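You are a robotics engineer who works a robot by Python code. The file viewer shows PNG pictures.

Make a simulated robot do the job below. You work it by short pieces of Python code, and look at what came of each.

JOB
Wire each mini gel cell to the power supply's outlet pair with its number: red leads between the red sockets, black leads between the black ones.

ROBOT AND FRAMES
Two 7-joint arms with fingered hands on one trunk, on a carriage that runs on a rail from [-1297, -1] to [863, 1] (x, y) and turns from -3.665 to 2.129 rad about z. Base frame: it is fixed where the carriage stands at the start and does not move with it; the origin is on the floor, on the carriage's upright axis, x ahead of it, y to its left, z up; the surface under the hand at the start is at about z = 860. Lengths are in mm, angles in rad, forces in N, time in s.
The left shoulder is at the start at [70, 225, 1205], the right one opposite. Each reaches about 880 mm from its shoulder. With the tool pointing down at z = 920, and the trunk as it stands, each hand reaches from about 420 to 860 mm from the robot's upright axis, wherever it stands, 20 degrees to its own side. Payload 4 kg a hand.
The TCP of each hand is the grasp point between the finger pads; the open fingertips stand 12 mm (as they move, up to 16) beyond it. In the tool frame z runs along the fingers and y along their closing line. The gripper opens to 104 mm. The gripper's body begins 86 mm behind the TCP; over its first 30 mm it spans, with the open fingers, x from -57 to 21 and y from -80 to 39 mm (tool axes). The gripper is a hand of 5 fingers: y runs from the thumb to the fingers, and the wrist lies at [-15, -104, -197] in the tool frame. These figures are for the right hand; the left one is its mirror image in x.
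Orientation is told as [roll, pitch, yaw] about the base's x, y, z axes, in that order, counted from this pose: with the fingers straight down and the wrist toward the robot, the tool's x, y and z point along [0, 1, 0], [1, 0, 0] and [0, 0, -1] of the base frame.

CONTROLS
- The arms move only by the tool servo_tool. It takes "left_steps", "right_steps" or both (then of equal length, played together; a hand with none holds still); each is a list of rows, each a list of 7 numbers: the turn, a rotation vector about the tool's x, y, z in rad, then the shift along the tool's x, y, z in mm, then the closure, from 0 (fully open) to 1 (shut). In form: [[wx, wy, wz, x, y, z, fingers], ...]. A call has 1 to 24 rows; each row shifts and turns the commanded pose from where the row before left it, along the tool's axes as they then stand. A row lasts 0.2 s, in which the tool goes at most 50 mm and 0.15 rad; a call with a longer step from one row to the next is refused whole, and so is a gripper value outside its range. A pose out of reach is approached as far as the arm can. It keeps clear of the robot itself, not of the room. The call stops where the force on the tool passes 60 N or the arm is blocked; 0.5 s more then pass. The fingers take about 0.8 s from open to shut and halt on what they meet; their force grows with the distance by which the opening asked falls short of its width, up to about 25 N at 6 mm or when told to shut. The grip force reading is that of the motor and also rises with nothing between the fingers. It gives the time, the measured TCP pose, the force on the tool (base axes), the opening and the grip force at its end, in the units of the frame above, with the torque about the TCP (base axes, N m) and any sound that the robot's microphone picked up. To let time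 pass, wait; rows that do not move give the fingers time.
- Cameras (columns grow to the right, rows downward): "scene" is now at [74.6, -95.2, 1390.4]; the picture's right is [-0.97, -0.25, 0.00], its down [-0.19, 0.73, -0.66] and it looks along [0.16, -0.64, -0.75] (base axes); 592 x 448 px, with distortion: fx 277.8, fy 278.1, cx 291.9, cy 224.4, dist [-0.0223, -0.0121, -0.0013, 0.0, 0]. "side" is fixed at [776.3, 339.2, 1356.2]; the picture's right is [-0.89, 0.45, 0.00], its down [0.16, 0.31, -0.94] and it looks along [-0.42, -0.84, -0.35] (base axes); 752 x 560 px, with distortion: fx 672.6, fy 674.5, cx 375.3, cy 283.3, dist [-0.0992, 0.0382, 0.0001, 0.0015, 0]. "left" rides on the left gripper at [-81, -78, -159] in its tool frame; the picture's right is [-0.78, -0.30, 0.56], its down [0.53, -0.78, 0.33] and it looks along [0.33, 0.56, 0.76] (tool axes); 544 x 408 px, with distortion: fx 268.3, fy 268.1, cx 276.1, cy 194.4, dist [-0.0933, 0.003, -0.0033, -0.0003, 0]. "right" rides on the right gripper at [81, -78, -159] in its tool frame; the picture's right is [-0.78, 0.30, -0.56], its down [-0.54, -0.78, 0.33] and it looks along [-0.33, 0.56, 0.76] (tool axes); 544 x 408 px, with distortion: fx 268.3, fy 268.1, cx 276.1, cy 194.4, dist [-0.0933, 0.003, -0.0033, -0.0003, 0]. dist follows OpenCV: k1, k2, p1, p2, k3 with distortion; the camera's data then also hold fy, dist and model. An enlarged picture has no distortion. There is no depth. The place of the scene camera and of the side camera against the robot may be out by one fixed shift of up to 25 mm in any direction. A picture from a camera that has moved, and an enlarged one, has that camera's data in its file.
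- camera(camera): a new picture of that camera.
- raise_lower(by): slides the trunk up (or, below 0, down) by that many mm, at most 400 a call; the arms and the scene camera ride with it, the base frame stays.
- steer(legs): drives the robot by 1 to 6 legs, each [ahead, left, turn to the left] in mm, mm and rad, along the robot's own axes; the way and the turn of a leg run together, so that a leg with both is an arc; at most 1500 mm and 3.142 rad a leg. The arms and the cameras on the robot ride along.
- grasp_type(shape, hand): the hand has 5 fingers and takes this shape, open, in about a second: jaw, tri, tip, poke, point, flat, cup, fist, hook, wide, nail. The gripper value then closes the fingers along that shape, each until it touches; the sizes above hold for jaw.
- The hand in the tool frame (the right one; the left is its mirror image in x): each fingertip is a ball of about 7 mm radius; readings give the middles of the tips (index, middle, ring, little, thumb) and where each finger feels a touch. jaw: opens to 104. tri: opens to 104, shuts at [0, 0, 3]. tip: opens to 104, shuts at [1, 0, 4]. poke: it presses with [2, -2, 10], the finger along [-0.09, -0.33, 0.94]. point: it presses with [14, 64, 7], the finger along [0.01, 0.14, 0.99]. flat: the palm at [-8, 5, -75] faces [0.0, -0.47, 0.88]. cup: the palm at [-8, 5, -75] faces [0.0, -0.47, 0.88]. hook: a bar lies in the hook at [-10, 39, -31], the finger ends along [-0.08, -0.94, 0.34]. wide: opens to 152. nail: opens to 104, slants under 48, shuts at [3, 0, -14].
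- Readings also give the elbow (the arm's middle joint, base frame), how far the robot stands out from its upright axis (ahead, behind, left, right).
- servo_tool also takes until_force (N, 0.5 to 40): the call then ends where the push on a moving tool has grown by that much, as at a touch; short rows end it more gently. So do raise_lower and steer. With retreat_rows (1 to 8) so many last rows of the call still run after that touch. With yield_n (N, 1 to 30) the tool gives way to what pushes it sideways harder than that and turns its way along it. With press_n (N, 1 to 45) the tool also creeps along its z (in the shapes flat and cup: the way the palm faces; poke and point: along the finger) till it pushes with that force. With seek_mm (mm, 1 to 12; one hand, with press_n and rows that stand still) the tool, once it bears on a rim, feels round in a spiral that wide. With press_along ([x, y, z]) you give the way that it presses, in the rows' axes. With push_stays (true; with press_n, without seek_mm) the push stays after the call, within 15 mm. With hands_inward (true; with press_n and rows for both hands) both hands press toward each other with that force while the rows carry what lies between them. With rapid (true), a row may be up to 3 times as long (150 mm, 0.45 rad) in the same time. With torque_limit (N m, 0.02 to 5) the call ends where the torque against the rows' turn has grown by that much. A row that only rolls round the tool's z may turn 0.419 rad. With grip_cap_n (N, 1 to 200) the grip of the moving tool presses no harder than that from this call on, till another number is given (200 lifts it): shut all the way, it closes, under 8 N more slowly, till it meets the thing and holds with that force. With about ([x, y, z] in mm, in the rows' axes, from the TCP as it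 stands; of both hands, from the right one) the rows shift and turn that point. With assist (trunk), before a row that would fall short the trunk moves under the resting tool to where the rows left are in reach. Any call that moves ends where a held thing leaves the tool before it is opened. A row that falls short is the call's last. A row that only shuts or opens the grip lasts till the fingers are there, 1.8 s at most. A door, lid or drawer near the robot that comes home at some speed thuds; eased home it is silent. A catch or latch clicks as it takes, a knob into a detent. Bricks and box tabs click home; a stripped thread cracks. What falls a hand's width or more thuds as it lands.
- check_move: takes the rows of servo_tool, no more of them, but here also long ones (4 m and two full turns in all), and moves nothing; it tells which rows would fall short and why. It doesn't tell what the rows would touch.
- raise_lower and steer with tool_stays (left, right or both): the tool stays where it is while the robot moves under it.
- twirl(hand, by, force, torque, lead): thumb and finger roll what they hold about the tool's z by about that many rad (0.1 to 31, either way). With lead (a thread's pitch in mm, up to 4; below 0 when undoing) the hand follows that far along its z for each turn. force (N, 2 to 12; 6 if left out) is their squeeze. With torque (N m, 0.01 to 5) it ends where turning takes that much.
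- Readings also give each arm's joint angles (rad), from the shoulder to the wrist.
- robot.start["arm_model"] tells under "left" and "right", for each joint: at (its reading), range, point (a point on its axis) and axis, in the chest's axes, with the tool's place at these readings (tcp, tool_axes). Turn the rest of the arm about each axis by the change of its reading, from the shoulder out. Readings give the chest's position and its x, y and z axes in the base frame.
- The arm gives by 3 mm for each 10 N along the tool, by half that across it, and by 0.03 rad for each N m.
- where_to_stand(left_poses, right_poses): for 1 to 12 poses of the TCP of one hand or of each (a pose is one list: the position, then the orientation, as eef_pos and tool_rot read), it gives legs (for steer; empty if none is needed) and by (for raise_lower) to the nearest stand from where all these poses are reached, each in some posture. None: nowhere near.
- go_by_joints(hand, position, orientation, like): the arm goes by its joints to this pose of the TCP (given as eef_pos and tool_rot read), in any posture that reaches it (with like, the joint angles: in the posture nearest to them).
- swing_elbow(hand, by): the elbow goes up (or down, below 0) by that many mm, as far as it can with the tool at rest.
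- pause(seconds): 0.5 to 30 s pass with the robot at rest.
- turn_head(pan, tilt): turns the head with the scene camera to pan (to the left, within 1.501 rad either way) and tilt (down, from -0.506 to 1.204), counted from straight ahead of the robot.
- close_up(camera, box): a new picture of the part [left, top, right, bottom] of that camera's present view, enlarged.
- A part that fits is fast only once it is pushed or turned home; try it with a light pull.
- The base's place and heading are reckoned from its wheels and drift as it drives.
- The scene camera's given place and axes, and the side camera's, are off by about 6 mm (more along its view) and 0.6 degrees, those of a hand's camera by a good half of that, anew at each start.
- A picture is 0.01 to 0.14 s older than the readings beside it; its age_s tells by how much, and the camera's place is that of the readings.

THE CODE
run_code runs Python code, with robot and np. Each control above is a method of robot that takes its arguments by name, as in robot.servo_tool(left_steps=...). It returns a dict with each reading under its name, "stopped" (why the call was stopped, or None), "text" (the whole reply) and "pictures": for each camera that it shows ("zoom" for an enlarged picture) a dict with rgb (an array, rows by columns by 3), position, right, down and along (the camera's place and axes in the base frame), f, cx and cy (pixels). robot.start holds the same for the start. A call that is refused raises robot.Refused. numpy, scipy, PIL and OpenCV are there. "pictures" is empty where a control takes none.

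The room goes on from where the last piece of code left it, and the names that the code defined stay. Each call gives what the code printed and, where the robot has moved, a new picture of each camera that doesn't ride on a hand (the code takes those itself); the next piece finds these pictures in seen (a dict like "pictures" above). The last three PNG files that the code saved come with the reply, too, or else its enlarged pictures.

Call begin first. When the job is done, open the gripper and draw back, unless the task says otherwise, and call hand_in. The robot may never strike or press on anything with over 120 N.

Request:
begin()

```text
The code runs in /workdir/runs/start0.
time_s: 0.0
left_eef_pos: [541.4, -52.7, 1197.1]
left_tool_rot: [-0.001, 0.0, 0.002]
left_wrist_force: [-0.6, -0.5, 0.2]
left_ft_torque: [-0.02, -0.03, 0.0]
left_gripper_width: 103.4
left_finger_force: 0.1
left_shape: jaw
left_fingertips: [[-6.1, 57.7, 2.9], [11.0, 59.4, 3.9], [27.7, 60.5, 0.4], [42.9, 57.3, -19.9], [0.6, -58.8, 1.8]]
left_joint angles: [1.897, 0.188, -1.388, 1.595, 1.257, -1.695, 1.36]
left_elbow: [389.4, 268.1, 1317.9]
right_eef_pos: [426.1, -479.6, 1147.5]
right_tool_rot: [0.001, 0.0, 0.0]
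right_wrist_force: [0.5, -0.6, -0.4]
right_ft_torque: [0.0, 0.01, -0.03]
right_gripper_width: 103.5
right_finger_force: 0.0
right_shape: jaw
right_fingertips: [[5.7, 57.9, 3.1], [-10.4, 58.5, 3.7], [-28.8, 59.0, 0.1], [-43.1, 56.7, -18.9], [-0.1, -58.4, 1.4]]
right_joint angles: [0.78, 1.901, -0.524, 1.984, -1.4, 1.101, -2.878]
right_elbow: [10.2, -550.7, 1287.9]
trunk travel left (down, up): [-700.0, 240.0]
robot x, y, heading: [-1.3, -2.7, -0.004]
stands out: [1083.0, 1517.0, 332.0, 618.0]
chest position: [-0.5, -0.8, 1204.4]
chest axes: [[1.0, 0.0, 0.0], [0.0, 1.0, 0.0], [0.0, 0.0, 1.0]]
head pan, tilt: [-1.319, 0.853]
at 0 s; pictures: scene, side
```

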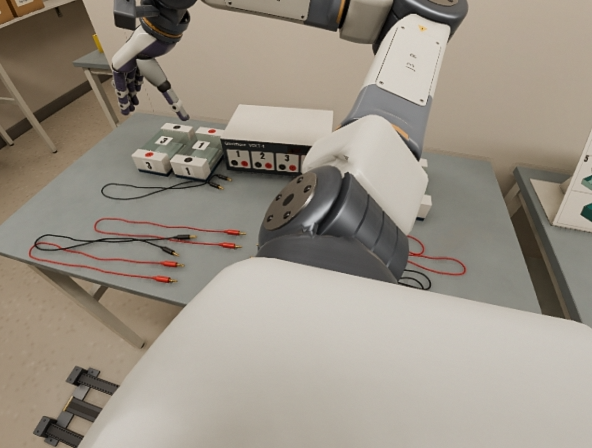

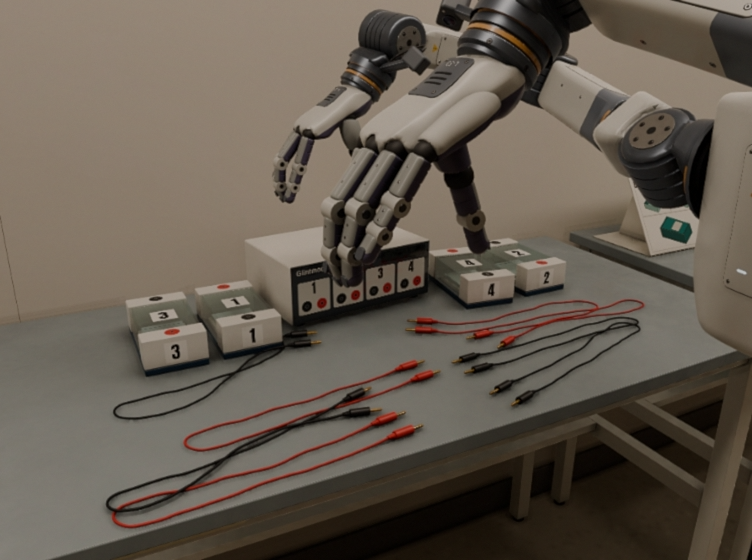

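```python
import numpy as np, cv2
from PIL import Image
print(robot.start.keys())
for k,v in robot.start.items():
    if k not in('pictures','text'): print(k,v)
for k,p in robot.start['pictures'].items():
    print(k,{a:(b if a!='rgb' else b.shape) for a,b in p.items()})
r=robot.close_up(camera='side',box=[230,210,450,340])
print(r['text'])
r=robot.close_up(camera='side',box=[100,260,340,400])
r=robot.close_up(camera='side',box=[390,220,660,420])
```

```text
dict_keys(['stopped', 'text', 'time_s', 'left_eef_pos', 'left_tool_rot', 'left_wrist_force', 'left_ft_torque', 'left_gripper_width', 'left_finger_force', 'left_shape', 'left_fingertips', 'left_joint angles', 'left_elbow', 'right_eef_pos', 'right_tool_rot', 'right_wrist_force', 'right_ft_torque', 'right_gripper_width', 'right_finger_force', 'right_shape', 'right_fingertips', 'right_joint angles', 'right_elbow', 'trunk travel left (down, up)', 'robot x, y, heading', 'stands out', 'chest position', 'chest axes', 'head pan, tilt', 'pictures', 'arm_model'])
stopped None
time_s 0.0
left_eef_pos [541.4, -52.7, 1197.1]
left_tool_rot [-0.001, 0.0, 0.002]
left_wrist_force [-0.6, -0.5, 0.2]
left_ft_torque [-0.02, -0.03, 0.0]
left_gripper_width 103.4
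left_finger_force 0.1
left_shape jaw
left_fingertips [[-6.1, 57.7, 2.9], [11.0, 59.4, 3.9], [27.7, 60.5, 0.4], [42.9, 57.3, -19.9], [0.6, -58.8, 1.8]]
left_joint angles [1.897, 0.188, -1.388, 1.595, 1.257, -1.695, 1.36]
left_elbow [389.4, 268.1, 1317.9]
right_eef_pos [426.1, -479.6, 1147.5]
right_tool_rot [0.001, 0.0, 0.0]
right_wrist_force [0.5, -0.6, -0.4]
right_ft_torque [0.0, 0.01, -0.03]
right_gripper_width 103.5
right_finger_force 0.0
right_shape jaw
right_fingertips [[5.7, 57.9, 3.1], [-10.4, 58.5, 3.7], [-28.8, 59.0, 0.1], [-43.1, 56.7, -18.9], [-0.1, -58.4, 1.4]]
right_joint angles [0.78, 1.901, -0.524, 1.984, -1.4, 1.101, -2.878]
right_elbow [10.2, -550.7, 1287.9]
trunk travel left (down, up) [-700.0, 240.0]
robot x, y, heading [-1.3, -2.7, -0.004]
stands out [1083.0, 1517.0, 332.0, 618.0]
chest position [-0.5, -0.8, 1204.4]
chest axes [[1.0, 0.0, 0.0], [0.0, 1.0, 0.0], [0.0, 0.0, 1.0]]
head pan, tilt [-1.319, 0.853]
arm_model {'left': {'at': [1.89682, 0.1885, -1.38684, 1.59453, 1.25751, -1.69454, 1.35909], 'range': [[-1.15192, 2.96706], [-0.40143, 2.56563], [-2.56563, 2.56563], [0.03491, 2.51327], [-2.86234, 2.86234], [-2.00713, 2.00713], [-3.00197, 3.00197]], 'point': [[70.0, 155.0, 0.0], [70.0, 225.0, 0.0], [164.9, 244.1, 32.1], [388.7, 269.4, 111.6], [416.9, 173.4, 141.1], [437.4, -37.7, 189.9], [470.5, -37.6, 146.0]], 'axis': [[0.0, -1.0, 0.0], [-0.3204, 0.0, 0.9473], [-0.9305, -0.1875, -0.3147], [0.3474, -0.1796, -0.9203], [-0.0939, 0.9699, -0.2247], [-0.7805, -0.2118, -0.5882], [-0.6018, -0.0005, 0.7987]], 'slides': [False, False, False, False, False, False, False], 'tcp': [541.8, -52.6, -7.3], 'tool_axes': [[-0.0016, 1.0, -0.0007], [1.0, 0.0016, -0.0001], [-0.0001, -0.0007, -1.0]]}, 'right': {'at': [0.78051, 1.90031, -0.52447, 1.98531, -1.4001, 1.1013,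 -2.87787], 'range': [[-1.15192, 2.96706], [-0.40143, 2.56563], [-2.56563, 2.56563], [0.03491, 2.51327], [-2.86234, 2.86234], [-2.00713, 2.00713], [-3.00197, 3.00197]], 'point': [[70.0, -155.0, 0.0], [70.0, -225.0, 0.0], [46.7, -321.5, 23.5], [11.5, -550.0, 83.6], [113.3, -544.8, 106.1], [322.1, -494.1, 140.2], [355.2, -494.1, 96.3]], 'axis': [[0.0, -1.0, 0.0], [-0.7105, 0.0, -0.7037], [-0.2278, -0.9462, 0.2299], [-0.2206, 0.2801, 0.9343], [0.9598, 0.2327, 0.1568], [-0.2084, 0.9654, -0.1568], [0.6018, 0.0002, -0.7987]], 'slides': [False, False, False, False, False, False, False], 'tcp': [426.5, -479.1, -57.0], 'tool_axes': [[-0.0002, 1.0, 0.0001], [1.0, 0.0002, -0.0001], [-0.0001, 0.0001, -1.0]]}}
scene {'position': array([  74.6,  -95.2, 1390.4]), 'right': array([-0.9685, -0.2489,  0.    ]), 'down': array([-0.1876,  0.7299, -0.6573]), 'along': array([ 0.1636, -0.6366, -0.7537]), 'f': 277.8, 'cx': 291.9, 'cy': 224.4, 'fy': 278.1, 'dist': array([-0.0223, -0.0121, -0.0013,  0.    ,  0.    ]), 'model': 'radial', 'age_s': 0.043, 'rgb': (448, 592, 3)}
right {'position': array([ 348.1, -396.7, 1305.6]), 'right': array([ 0.2969, -0.7758,  0.5568]), 'down': array([-0.7762, -0.5357, -0.3326]), 'along': array([ 0.5563, -0.3335, -0.7612]), 'f': 268.3, 'cx': 276.1, 'cy': 194.4, 'fy': 268.1, 'dist': array([-0.0933,  0.003 , -0.0033, -0.0003,  0.    ]), 'model': 'radial', 'age_s': 0.036, 'rgb': (408, 544, 3)}
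left {'position': array([ 463.6, -133. , 1355.7]), 'right': array([-0.2956, -0.7771, -0.5557]), 'down': array([-0.7774,  0.5338, -0.3328]), 'along': array([ 0.5552,  0.3336, -0.7618]), 'f': 268.3, 'cx': 276.1, 'cy': 194.4, 'fy': 268.1, 'dist': array([-0.0933,  0.003 , -0.0033, -0.0003,  0.    ]), 'model': 'radial', 'age_s': 0.015, 'rgb': (408, 544, 3)}
side {'position': array([ 776.3,  339.2, 1356.2]), 'right': array([-0.8931,  0.4498,  0.    ]), 'down': array([ 0.1576,  0.3129, -0.9366]), 'along': array([-0.4213, -0.8366, -0.3503]), 'f': 672.6, 'cx': 375.3, 'cy': 283.3, 'fy': 674.5, 'dist': array([-0.0992,  0.0382,  0.0001,  0.0015,  0.    ]), 'model': 'radial', 'age_s': 0.041, 'rgb': (560, 752, 3)}
3.40 times; it has an f, cx and cy of its own
at 0 s; pictures: 002_zoom.png, 003_zoom.png, 004_zoom.png
```

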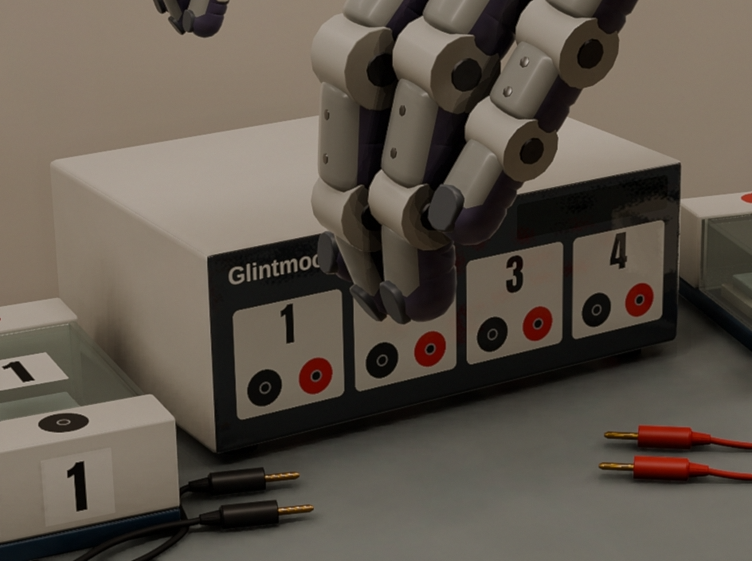

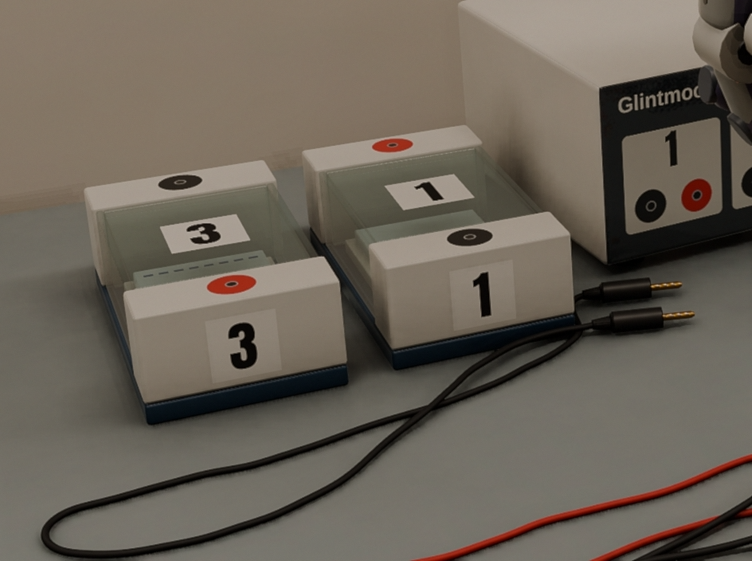

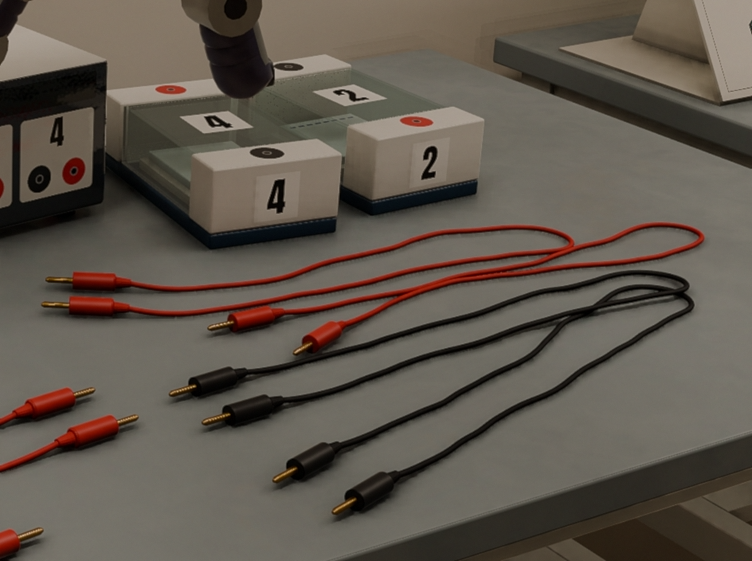

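```python
import numpy as np, cv2, json
from PIL import Image, ImageDraw
from scipy.spatial.transform import Rotation as Rot
np.set_printoptions(precision=1,suppress=True,linewidth=160)
def camK(p):
    fy=p.get('fy',p['f']); K=np.array([[p['f'],0,p['cx']],[0,fy,p['cy']],[0,0,1.]])
    d=np.array(p['dist'],float) if p.get('dist') is not None else np.zeros(5)
    return K,d
def camR(p): return np.array([p['right'],p['down'],p['along']],float).T
def ray(p,u,v):
    K,d=camK(p)
    x=cv2.undistortPointsIter(np.array([[[u,v]]],float),K,d,None,None,(3,50,1e-9))[0,0]
    r=camR(p)@np.array([x[0],x[1],1.]); return np.array(p['position'],float), r/np.linalg.norm(r)
def onz(p,u,v,z):
    o,r=ray(p,u,v); return o+r*(z-o[2])/r[2]
def proj(p,P):
    K,d=camK(p); P=np.atleast_2d(np.array(P,float))
    q=(P-np.array(p['position']))@camR(p)
    uv,_=cv2.projectPoints(q,np.zeros(3),np.zeros(3),K,d); return uv[:,0,:].squeeze()
def tri(obs):
    A=np.zeros((3,3));b=np.zeros(3);rs=[]
    for p,u,v in obs:
        o,r=ray(p,u,v);M=np.eye(3)-np.outer(r,r);A+=M;b+=M@o;rs.append((o,M))
    X=np.linalg.solve(A,b); return X,[round(float(np.linalg.norm(M@(X-o))),1) for o,M in rs]
S=robot.start['pictures']
sc,sd=S['scene'],S['side']
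for n,a,b in [('c3 red',(150,155),(173,332)),('c3 blk',(176,127),(157,298)),('c1 blk',(188,160),(249,317)),('c1 red',(210,131),(225,287)),('ps1 blk',(233,163),(307,306)),('ps1 red',(244,164),(322,303)),('redplug',(173,281),(421,427)),('redplug2',(244,233),(423,361))]:
    print(n,tri([(sc,*a),(sd,*b)]))
for n,a in [('table fl',(0,252)),('table bl',(128,114)),('table br',(490,160)),('fr',(540,310))]:
    print(n,onz(sc,*a,860))
Image.fromarray(S['left']['rgb']).save('l.png');Image.fromarray(S['right']['rgb']).save('r.png')
```

```text
c3 red (array([ 634. , -640.6,  925.4]), [0.7, 0.7])
c3 blk (array([ 633.3, -787.8,  930.3]), [1.7, 1.7])
c1 blk (array([ 512. , -641.1,  928. ]), [1.7, 1.7])
c1 red (array([ 513.3, -786.4,  932. ]), [3.2, 3.2])
ps1 blk (array([ 396.9, -680. ,  911.2]), [1.4, 1.4])
ps1 red (array([ 366.3, -686. ,  909. ]), [1.4, 1.4])
redplug (array([ 385.2, -311.1,  876. ]), [4.2, 4.2])
redplug2 (array([ 287.8, -470.1,  877. ]), [3.4, 3.4])
table fl [ 854.4 -279.1  860. ]
table bl [ 961.3 -941.4  860. ]
table br [-363.  -969.7  860. ]
fr [-360.7 -443.7  860. ]
at 0 s; pictures: l.png, r.png
```

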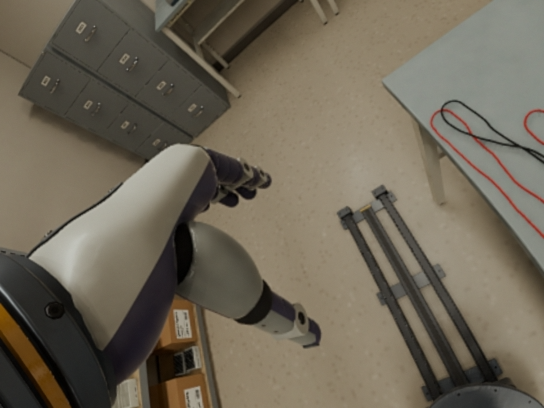

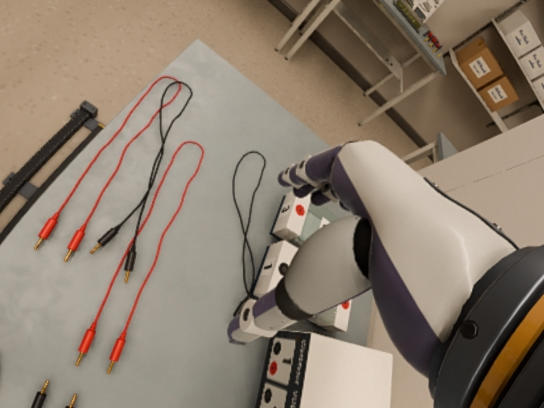

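```python
r=robot.steer(legs=[[250,0,0],[0,0,-np.pi/2]])
print(r['text'])
r=robot.turn_head(pan=0,tilt=0.85)
print(r['text'])
```

```text
time_s: 5.5
left_eef_pos: [193.7, -541.2, 1197.8]
left_tool_rot: [0.0, 0.002, -1.573]
left_wrist_force: [0.3, 0.6, 0.8]
left_ft_torque: [-0.01, 0.0, 0.0]
left_gripper_width: 103.4
left_finger_force: 0.1
left_shape: jaw
left_fingertips: [[-6.1, 57.7, 2.9], [11.0, 59.4, 3.9], [27.7, 60.5, 0.4], [42.9, 57.3, -19.9], [0.6, -58.8, 1.8]]
left_joint angles: [1.897, 0.188, -1.388, 1.593, 1.258, -1.695, 1.36]
left_elbow: [517.0, -390.8, 1317.2]
right_eef_pos: [-232.1, -424.1, 1147.8]
right_tool_rot: [0.002, -0.001, -1.574]
right_wrist_force: [0.0, -0.1, -0.2]
right_ft_torque: [0.01, -0.01, -0.04]
right_gripper_width: 103.6
right_finger_force: 0.1
right_shape: jaw
right_fingertips: [[5.7, 57.9, 3.1], [-10.4, 58.5, 3.7], [-28.8, 59.0, 0.1], [-43.1, 56.7, -18.9], [-0.1, -58.4, 1.4]]
right_joint angles: [0.782, 1.901, -0.525, 1.986, -1.4, 1.1, -2.878]
right_elbow: [-299.8, -8.5, 1288.7]
trunk travel left (down, up): [-700.0, 240.0]
robot x, y, heading: [250.4, 2.0, -1.57]
stands out: [618.0, 228.0, 834.0, 1767.0]
chest position: [248.0, 0.5, 1204.7]
chest axes: [[-0.0042, -1.0, 0.0002], [1.0, -0.0042, 0.0004], [-0.0004, 0.0002, 1.0]]
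head pan, tilt: [-1.319, 0.853]
time_s: 7.4
left_eef_pos: [195.9, -541.3, 1196.9]
left_tool_rot: [0.0, 0.002, -1.573]
left_wrist_force: [0.8, -0.1, 0.5]
left_ft_torque: [-0.03, -0.01, 0.0]
left_gripper_width: 103.4
left_finger_force: 0.0
left_shape: jaw
left_fingertips: [[-6.1, 57.7, 2.9], [11.0, 59.4, 3.9], [27.7, 60.5, 0.4], [42.9, 57.3, -19.9], [0.6, -58.8, 1.8]]
left_joint angles: [1.897, 0.188, -1.388, 1.595, 1.257, -1.695, 1.36]
left_elbow: [517.0, -390.8, 1317.2]
right_eef_pos: [-231.0, -425.5, 1147.6]
right_tool_rot: [0.0, 0.0, -1.574]
right_wrist_force: [0.0, -0.9, -0.1]
right_ft_torque: [-0.01, 0.0, 0.01]
right_gripper_width: 103.6
right_finger_force: 0.1
right_shape: jaw
right_fingertips: [[5.7, 57.9, 3.1], [-10.4, 58.5, 3.7], [-28.8, 59.0, 0.1], [-43.1, 56.7, -18.9], [-0.1, -58.4, 1.4]]
right_joint angles: [0.78, 1.901, -0.524, 1.984, -1.4, 1.101, -2.878]
right_elbow: [-300.6, -9.6, 1287.5]
trunk travel left (down, up): [-700.0, 240.0]
robot x, y, heading: [250.4, 2.0, -1.57]
stands out: [618.0, 228.0, 834.0, 1767.0]
chest position: [248.4, 0.2, 1204.7]
chest axes: [[-0.0032, -1.0, 0.0], [1.0, -0.0032, 0.0], [0.0, 0.0, 1.0]]
head pan, tilt: [-0.002, 0.85]
at 7 s; pictures: scene, side
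```

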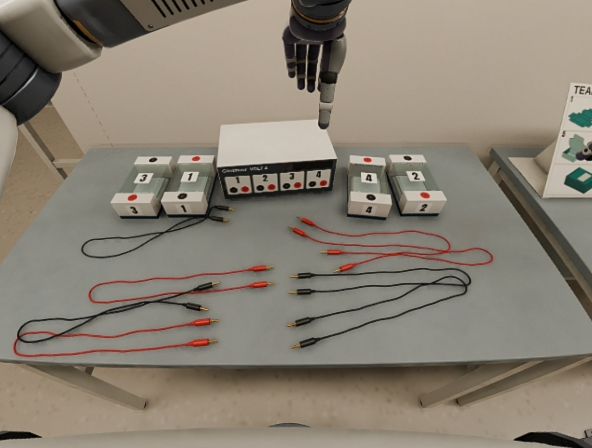

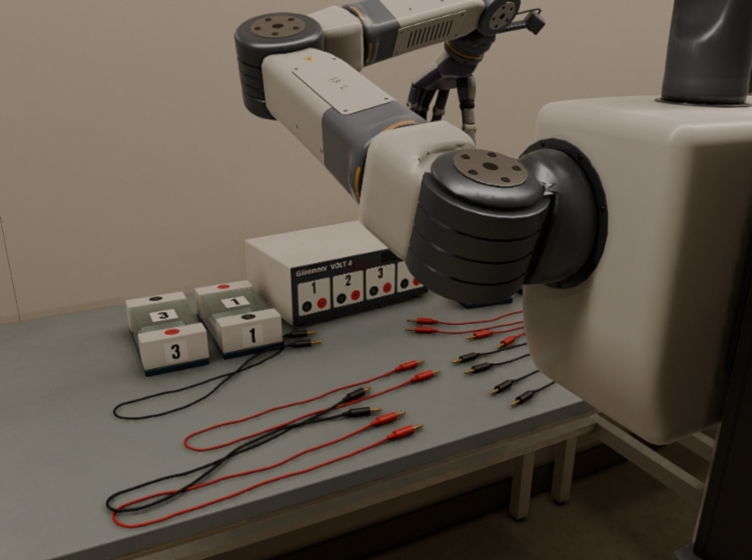

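```python
def cu(cam,box,name=None):
    r=robot.close_up(camera=cam,box=[float(b) for b in box]); p=r['pictures']['zoom']
    if name: Image.fromarray(p['rgb']).save(name+'.png')
    return p
Z1=cu('scene',[210,120,345,222],'z1')
Z2=cu('scene',[100,140,240,245],'z2')
Z3=cu('scene',[320,135,460,240],'z3')
print({k:v for k,v in Z1.items() if k!='rgb'})
print({k:v for k,v in seen['scene'].items() if k!='rgb'})
```

```text
{'position': array([ 248.6, -148.6, 1390.7]), 'right': array([-1.,  0.,  0.]), 'down': array([ 0. ,  0.8, -0.7]), 'along': array([-0. , -0.7, -0.8]), 'f': 1212.6, 'cx': 359.2, 'cy': 458.6, 'age_s': 0.03}
{'position': array([ 248.6, -148.6, 1390.7]), 'right': array([-1.,  0.,  0.]), 'down': array([ 0. ,  0.8, -0.7]), 'along': array([-0. , -0.7, -0.8]), 'f': 277.8, 'cx': 291.9, 'cy': 224.4, 'fy': 278.1, 'dist': array([-0., -0., -0.,  0.,  0.]), 'model': 'radial', 'age_s': 0.03}
at 7 s; pictures: z1.png, z2.png, z3.png
```

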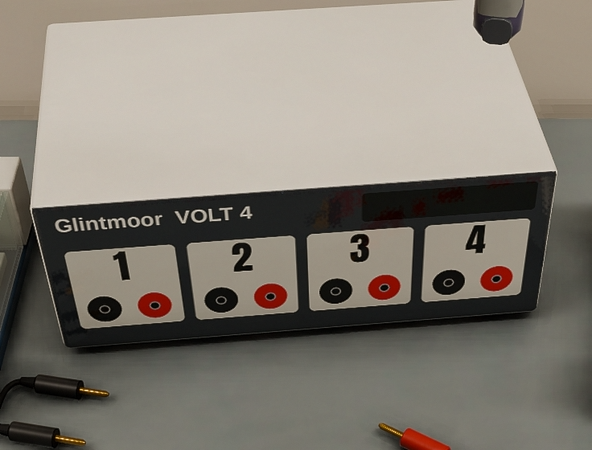

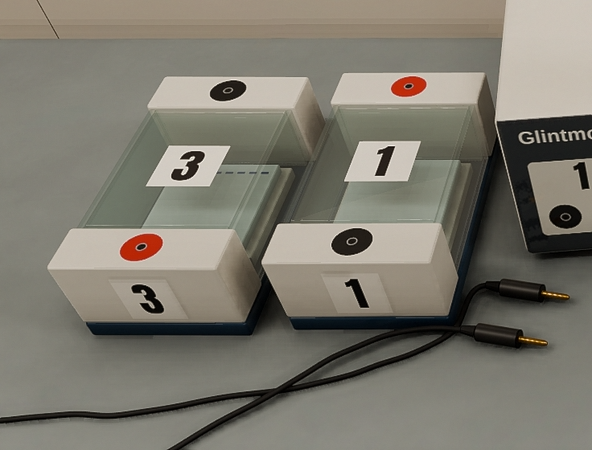

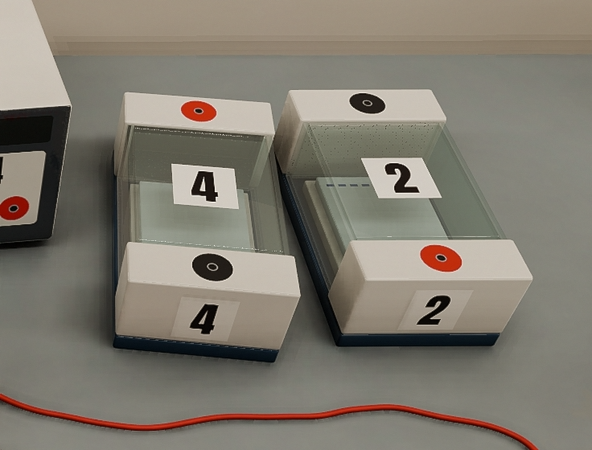

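```python
Z4=cu('scene',[160,255,300,360],'z4')
Z5=cu('scene',[270,205,470,356],'z5')
Z6=cu('scene',[0,190,250,380],'z6')
```

```text
at 7 s; pictures: z4.png, z5.png, z6.png
```

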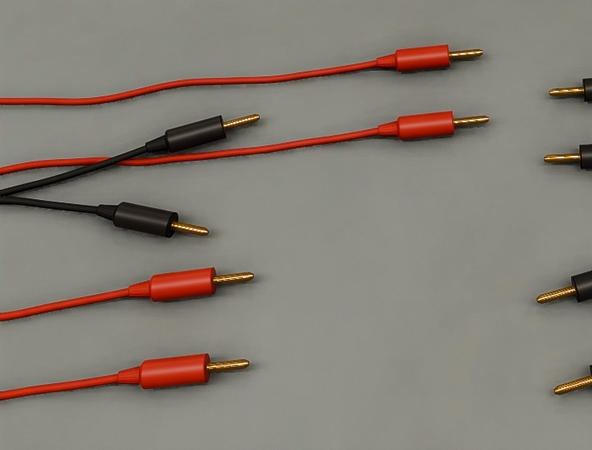

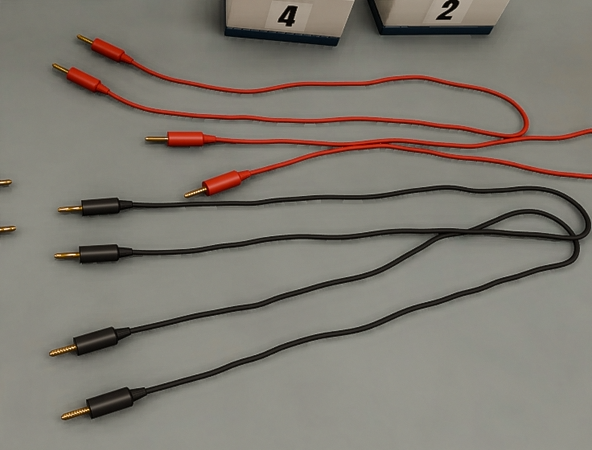

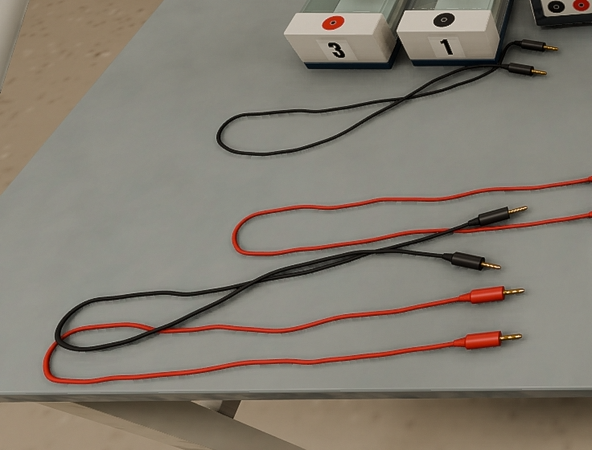

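```python
R0=np.array([[0,1,0],[1,0,0],[0,0,-1]],float).T
def rpy2R(r): return Rot.from_euler('xyz',r).as_matrix()@R0
def R2rpy(R): return Rot.from_matrix(R@R0.T).as_euler('xyz')
last=r
def upd(r):
    global last
    if 'left_eef_pos' in r: last=r
    return r
def pose(h,r=None):
    r=r or last
    return np.array(r[h+'_eef_pos'],float), rpy2R(r[h+'_tool_rot'])
for sh in ['tip','nail','tri']:
    r=upd(robot.grasp_type(shape=sh,hand='left'))
    print(sh,'open',r['left_gripper_width'],r['left_fingertips'])
    for c in [0.5,0.7,0.87]:
        r=upd(robot.servo_tool(left_steps=[[0,0,0,0,0,0,c]]))
        print(c,r['left_gripper_width'],r['left_fingertips'])
    p=cu('scene',[250,0,390,140],'sh_'+sh)
    r=upd(robot.servo_tool(left_steps=[[0,0,0,0,0,0,0]]))
print(r['text'])
```

```text
tip open 101.5 [[0.1, 55.5, 2.6], [8.7, -2.8, -42.5], [25.2, -7.7, -50.4], [36.9, -8.9, -55.3], [0.6, -58.8, 1.8]]
0.5 50.9 [[-0.1, 33.2, 4.1], [9.3, -4.8, -46.6], [25.4, -6.8, -54.7], [35.6, -7.5, -61.7], [0.3, -34.6, 3.7]]
0.7 31.4 [[0.4, 22.2, 3.5], [9.3, -4.8, -46.6], [25.2, -6.9, -56.4], [35.6, -9.3, -62.1], [-0.3, -22.7, 2.8]]
0.87 12.5 [[-1.8, 6.0, 2.3], [9.4, -3.9, -48.9], [25.3, -6.6, -57.3], [36.9, -7.6, -62.9], [-1.7, -9.0, 1.1]]
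nail open 93.6 [[0.1, 58.4, 1.8], [8.5, -4.3, -46.3], [24.7, -6.4, -54.4], [37.0, -8.5, -61.0], [0.1, -59.6, 1.6]]
0.5 52.0 [[-1.3, 29.8, -10.4], [8.5, -4.3, -46.3], [24.8, -7.0, -56.1], [37.5, -8.2, -62.8], [-0.7, -31.0, -12.2]]
0.7 29.3 [[-2.0, 18.8, -14.2], [9.7, -3.7, -47.3], [24.8, -7.0, -56.1], [36.1, -8.1, -61.7], [-1.4, -22.6, -15.6]]
0.87 13.7 [[-3.8, 13.1, -13.6], [9.6, -3.7, -47.1], [24.9, -6.4, -55.9], [36.1, -8.1, -61.7], [-3.4, -15.2, -14.6]]
tri open 101.2 [[-7.7, 57.3, 3.0], [8.9, 52.3, 5.3], [24.9, -6.4, -55.9], [36.8, -7.6, -60.7], [-0.2, -59.9, 2.1]]
0.5 50.6 [[-8.8, 33.2, 3.9], [9.4, 32.0, 4.2], [24.9, -6.4, -55.9], [36.5, -7.9, -61.5], [0.4, -33.0, 3.4]]
0.7 29.9 [[-8.7, 22.8, 3.5], [9.5, 21.9, 4.1], [24.9, -6.4, -55.9], [36.5, -7.9, -61.5], [0.2, -22.8, 2.8]]
0.87 11.5 [[-8.3, 7.7, 1.9], [9.4, 7.0, 1.4], [25.0, -7.0, -59.1], [35.3, -7.8, -65.3], [-1.0, -1.8, -1.5]]
time_s: 38.5
left_eef_pos: [195.9, -541.3, 1196.9]
left_tool_rot: [0.0, 0.002, -1.573]
left_wrist_force: [0.8, 0.4, 0.3]
left_mean force: [0.09, 0.06, -0.06]
left_ft_torque: [-0.01, 0.0, 0.01]
left_gripper_width: 96.8
left_finger_force: 0.0
left_shape: tri
left_fingertips: [[-8.6, 58.3, 2.7], [9.1, 58.9, 4.1], [25.8, -6.2, -56.1], [37.0, -8.2, -61.0], [-0.6, -59.1, 2.6]]
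left_joint angles: [1.897, 0.188, -1.388, 1.595, 1.257, -1.695, 1.36]
left_elbow: [517.0, -390.8, 1317.2]
right_eef_pos: [-231.0, -425.5, 1147.5]
right_tool_rot: [0.0, 0.0, -1.574]
right_wrist_force: [-0.3, 0.2, 0.5]
right_mean force: [0.03, -0.07, -0.07]
right_ft_torque: [0.0, 0.02, -0.01]
right_gripper_width: 103.6
right_finger_force: 0.0
right_shape: jaw
right_fingertips: [[5.7, 57.9, 3.1], [-10.4, 58.5, 3.7], [-28.8, 59.0, 0.1], [-43.1, 56.7, -18.9], [-0.1, -58.4, 1.4]]
right_joint angles: [0.78, 1.901, -0.524, 1.984, -1.4, 1.101, -2.878]
right_elbow: [-300.6, -9.6, 1287.5]
left joints allow a turn about the tool's z of: [2.618, -1.396]
trunk travel left (down, up): [-700.0, 240.0]
robot x, y, heading: [250.4, 2.0, -1.57]
stands out: [617.0, 228.0, 834.0, 1767.0]
chest position: [248.4, 0.2, 1204.7]
chest axes: [[-0.0032, -1.0, 0.0], [1.0, -0.0032, 0.0], [0.0, 0.0, 1.0]]
head pan, tilt: [-0.002, 0.85]
at 39 s; pictures: scene, side, sh_tip.png, sh_nail.png, sh_tri.png
```

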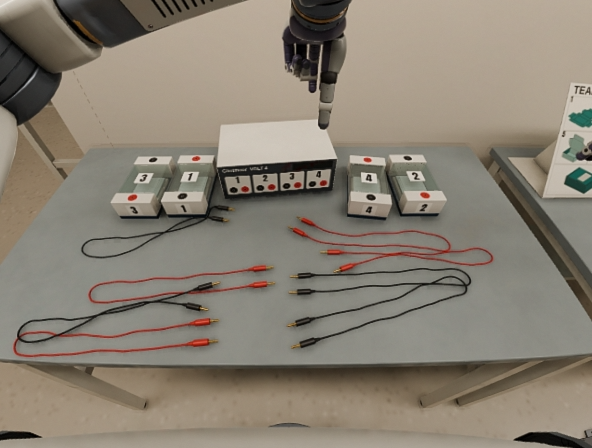

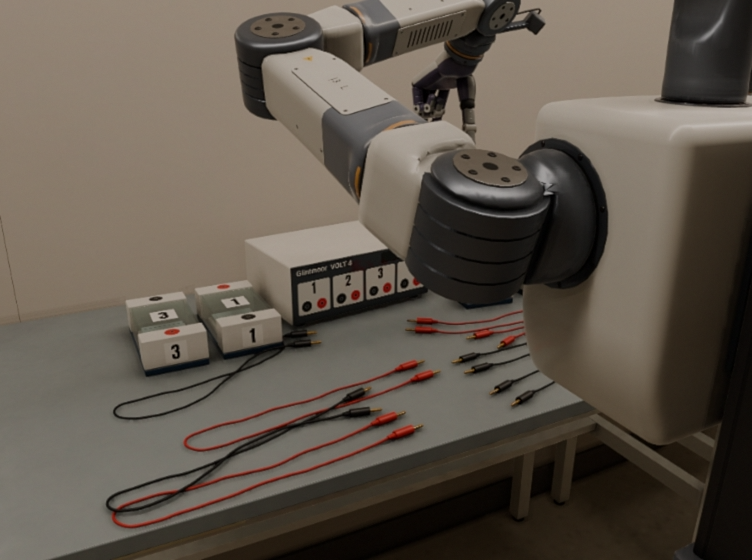

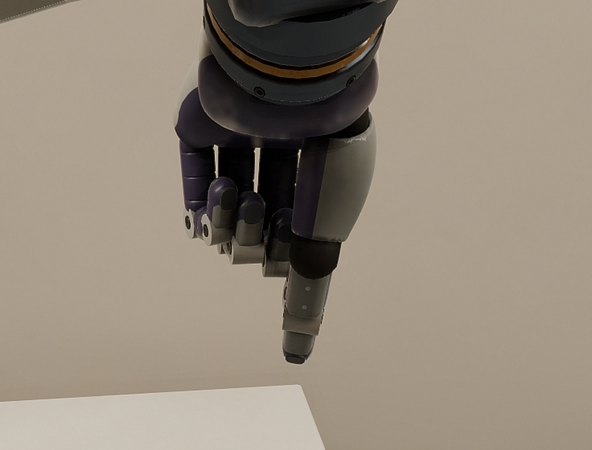

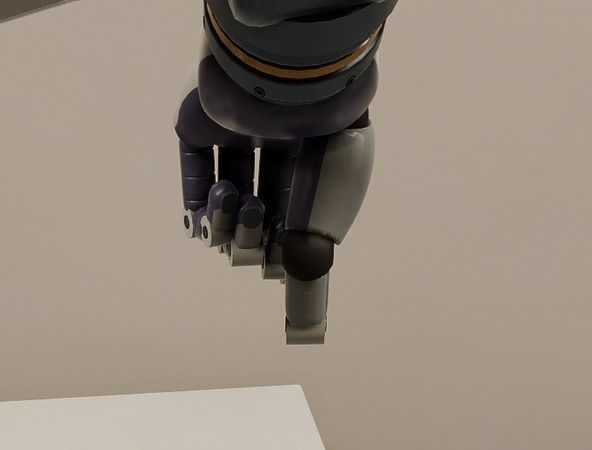

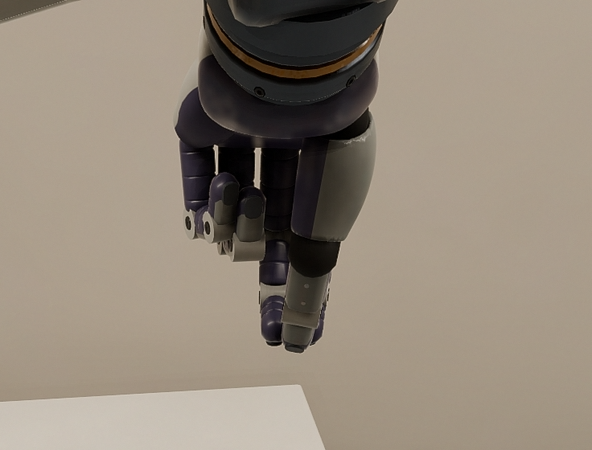

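```python
clo={'left':0.0,'right':0.0}
def rows_to(P0,Ra,P1,Rb,c,step=40,rstep=0.13,n=None):
    rv=Rot.from_matrix(Ra.T@Rb).as_rotvec()
    n=n or max(1,int(np.ceil(max(np.linalg.norm(P1-P0)/step,np.linalg.norm(rv)/rstep))))
    rows=[];Rp=Ra
    for i in range(n):
        d=Rp.T@((P1-P0)/n); rows.append([*map(float,rv/n),*map(float,d),float(c)])
        Rp=Rp@Rot.from_rotvec(rv/n).as_matrix()
    return rows
def brief(h,r=None):
    r=r or last
    print(h,'t',r['time_s'],'pos',r[h+'_eef_pos'],'rot',r[h+'_tool_rot'],'F',r.get(h+'_mean force',r[h+'_wrist_force']),'w',r[h+'_gripper_width'],'gf',r[h+'_finger_force'],'stop',r['stopped'])
def servo(h,rows,**kw):
    for i in range(0,len(rows),24):
        r=upd(robot.servo_tool(**{h+'_steps':rows[i:i+24]},**kw))
        if r['stopped']: print('STOPPED',r['stopped']); break
    return r
def move(h,P=None,R=None,step=40,rstep=0.13,quiet=False,**kw):
    P0,Ra=pose(h); P=P0 if P is None else np.array(P,float); R=Ra if R is None else R
    r=servo(h,rows_to(P0,Ra,P,R,clo[h],step,rstep),**kw)
    P1,R1=pose(h); e=np.linalg.norm(P1-P); er=np.linalg.norm(Rot.from_matrix(R1.T@R).as_rotvec())
    if not quiet: brief(h)
    if (e>3 or er>0.03) and not kw.get('until_force'): print('  OFF by %.1f mm %.3f rad'%(e,er))
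    return r
def check(h,poses):
    P0,Ra=pose(h); rows=[]
    for P,R in poses:
        rows+=rows_to(P0,Ra,np.array(P,float),R,clo[h],n=1); P0,Ra=np.array(P,float),R
    r=robot.check_move(**{h+'_steps':rows}); return r['text']
def grip(h,c,**kw):
    clo[h]=c; r=servo(h,[[0,0,0,0,0,0,c]],**kw); return r
def cam(c,name=None):
    p=robot.camera(camera=c)['pictures'][c]
    if name: Image.fromarray(p['rgb']).save(name+'.png')
    return p
upd(robot.grasp_type(shape='tip',hand='left')); upd(robot.grasp_type(shape='tip',hand='right'))
print(check('left',[([480,-450,1050],rpy2R([0,0,-np.pi/2]))]))
move('left',[480,-450,1050],rpy2R([0,0,-np.pi/2]))
grip('left',0.72)
print(last['text'])
p=cam('left','l')
```

```text
every row is in reach
left fingertips at the last pose, as now bent (base frame): [[479.0, -508.0, 1048.0], [487.0, -447.0, 1098.0], [503.0, -444.0, 1107.0], [515.0, -443.0, 1113.0], [479.0, -392.0, 1049.0]]
left t 44.9 pos [478.5, -451.5, 1052.8] rot [-0.001, 0.002, -1.573] F [0.5, -0.2, 0.9] w 97.2 gf 0.1 stop None
  OFF by 3.5 mm 0.003 rad
time_s: 46.9
left_eef_pos: [478.8, -451.2, 1052.9]
left_tool_rot: [0.0, 0.002, -1.573]
left_wrist_force: [0.0, 0.0, -0.1]
left_mean force: [0.06, -0.02, 0.07]
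left_ft_torque: [0.0, -0.01, -0.02]
left_gripper_width: 28.2
left_finger_force: 0.0
left_shape: tip
left_fingertips: [[0.2, 21.0, 3.8], [9.7, -4.6, -47.1], [24.9, -7.1, -55.8], [35.8, -8.3, -61.6], [0.0, -21.1, 3.2]]
left_joint angles: [1.613, 1.201, -1.442, 2.391, 1.103, -1.435, 1.21]
left_elbow: [784.6, -213.5, 1213.8]
right_eef_pos: [-231.0, -425.5, 1147.6]
right_tool_rot: [0.0, 0.0, -1.574]
right_wrist_force: [-0.4, 0.2, 0.0]
right_mean force: [-0.02, 0.04, -0.19]
right_ft_torque: [0.02, -0.04, -0.02]
right_gripper_width: 103.7
right_finger_force: 0.1
right_shape: tip
right_fingertips: [[1.1, 57.7, 2.4], [-8.5, -3.9, -46.6], [-24.4, -6.9, -55.6], [-36.5, -9.0, -62.1], [0.6, -60.7, 2.2]]
right_joint angles: [0.778, 1.901, -0.524, 1.984, -1.4, 1.101, -2.878]
right_elbow: [-300.6, -9.6, 1287.5]
left joints allow a turn about the tool's z of: [4.014, -1.745]
trunk travel left (down, up): [-700.0, 240.0]
robot x, y, heading: [250.4, 2.0, -1.57]
stands out: [496.0, 228.0, 834.0, 1767.0]
chest position: [249.3, 0.1, 1205.6]
chest axes: [[-0.0032, -1.0, 0.0], [1.0, -0.0032, 0.0], [0.0, 0.0, 1.0]]
head pan, tilt: [-0.002, 0.85]
at 47 s; pictures: scene, side, l.png
```

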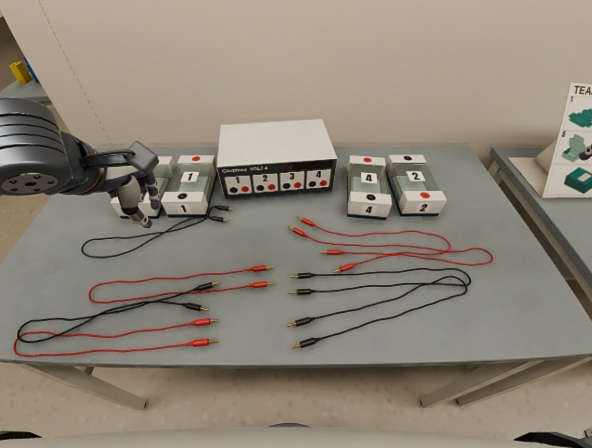

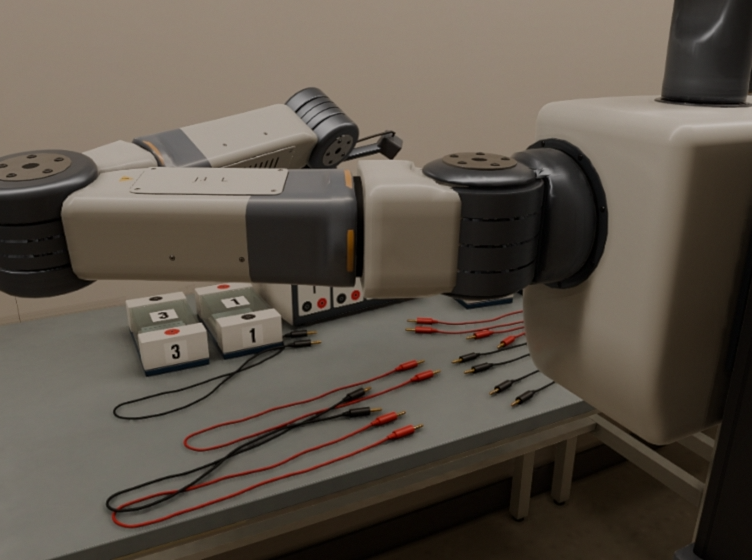

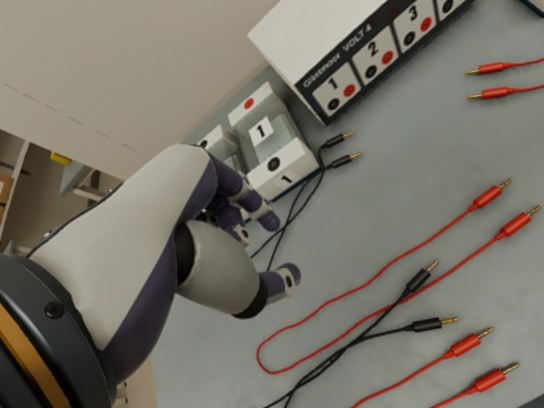

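```python
move('left',[478.8,-451.2,1050])
C=np.array(seen['scene']['position']); P=np.array([260,-640,1150.])
y=(P+[0,0,30]-C);y/=np.linalg.norm(y); x=np.array([1.,0,0]); x-=y*(x@y); x/=np.linalg.norm(x); R=np.array([x,y,np.cross(x,y)]).T
print(R2rpy(R)*100, check('left',[(P,R)]))
move('left',P,R)
p=cam('scene'); uv=proj(p,pose('left')[0]); print(uv)
z=cu('scene',[uv[0]-70,uv[1]-90,uv[0]+70,uv[1]+15])
def draw(p,pts,name,col=(0,255,0),lines=()):
    im=Image.fromarray(p['rgb'].copy()); d=ImageDraw.Draw(im)
    for q in pts:
        u,v=proj(p,q); d.line([u-4,v,u+4,v],fill=col); d.line([u,v-4,u,v+4],fill=col)
    for a,b in lines:
        u,v=proj(p,a);u2,v2=proj(p,b); d.line([u,v,u2,v2],fill=(0,200,255))
    im.save(name+'.png')
P,R=pose('left')
draw(z,[P+R@np.array(t) for t in last['left_fingertips']],'a',lines=[(P+R@[-60,20,k],P+R@[60,20,k]) for k in range(-100,21,20)]+[(P+R@[k,20,-100],P+R@[k,20,20]) for k in range(-60,61,20)])
```

```text
left t 47.5 pos [478.8, -451.1, 1049.4] rot [0.0, 0.002, -1.573] F [-0.1, 0.3, -0.4] w 30.2 gf 0.0 stop None
[   0.9   40.5 -154.8] every row is in reach
left fingertips at the last pose, as now bent (base frame): [[261.0, -658.0, 1137.0], [269.0, -654.0, 1194.0], [285.0, -654.0, 1203.0], [296.0, -655.0, 1209.0], [260.0, -618.0, 1155.0]]
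left t 50.3 pos [259.6, -639.2, 1148.6] rot [0.01, 0.4, -1.546] F [0.9, 0.5, -1.0] w 30.3 gf 0.0 stop None
[284.9 109.7]
at 50 s; pictures: scene, side, a.png
```

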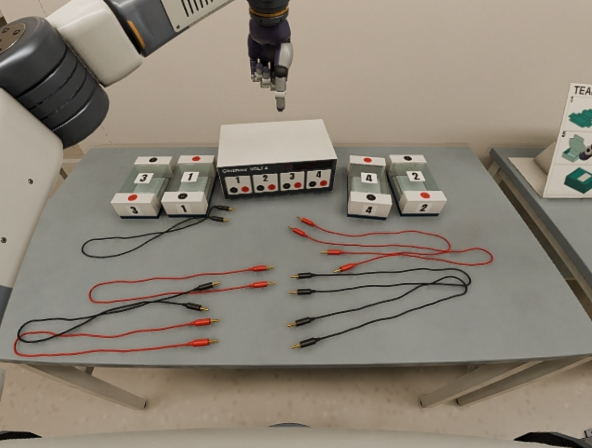

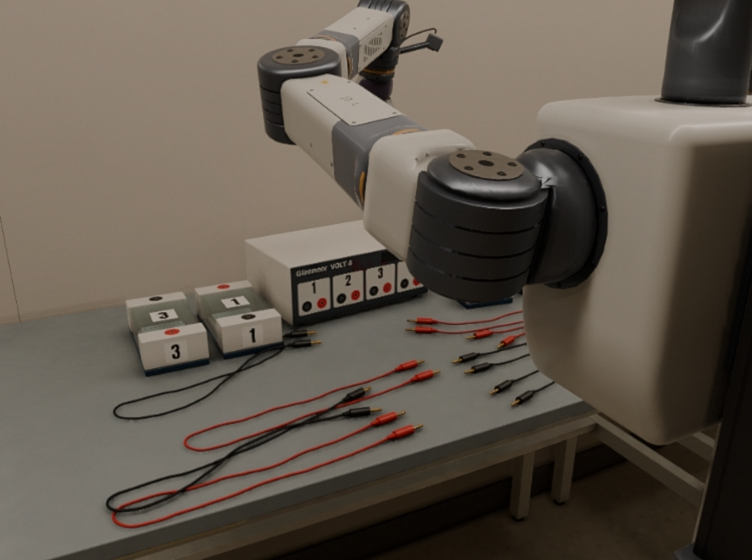

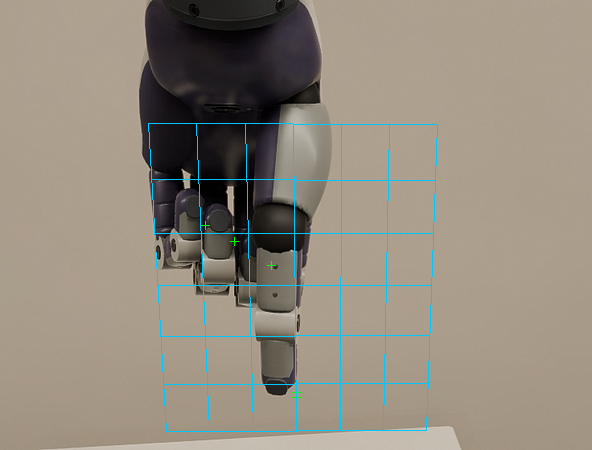

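```python
import time
t0=time.time()
ZS1=cu('side',[285,240,435,352],'zs1'); ZS2=cu('side',[115,270,300,380],'zs2'); print(time.time()-t0)
```

```text
3.8595125675201416
at 50 s; pictures: zs1.png, zs2.png
```

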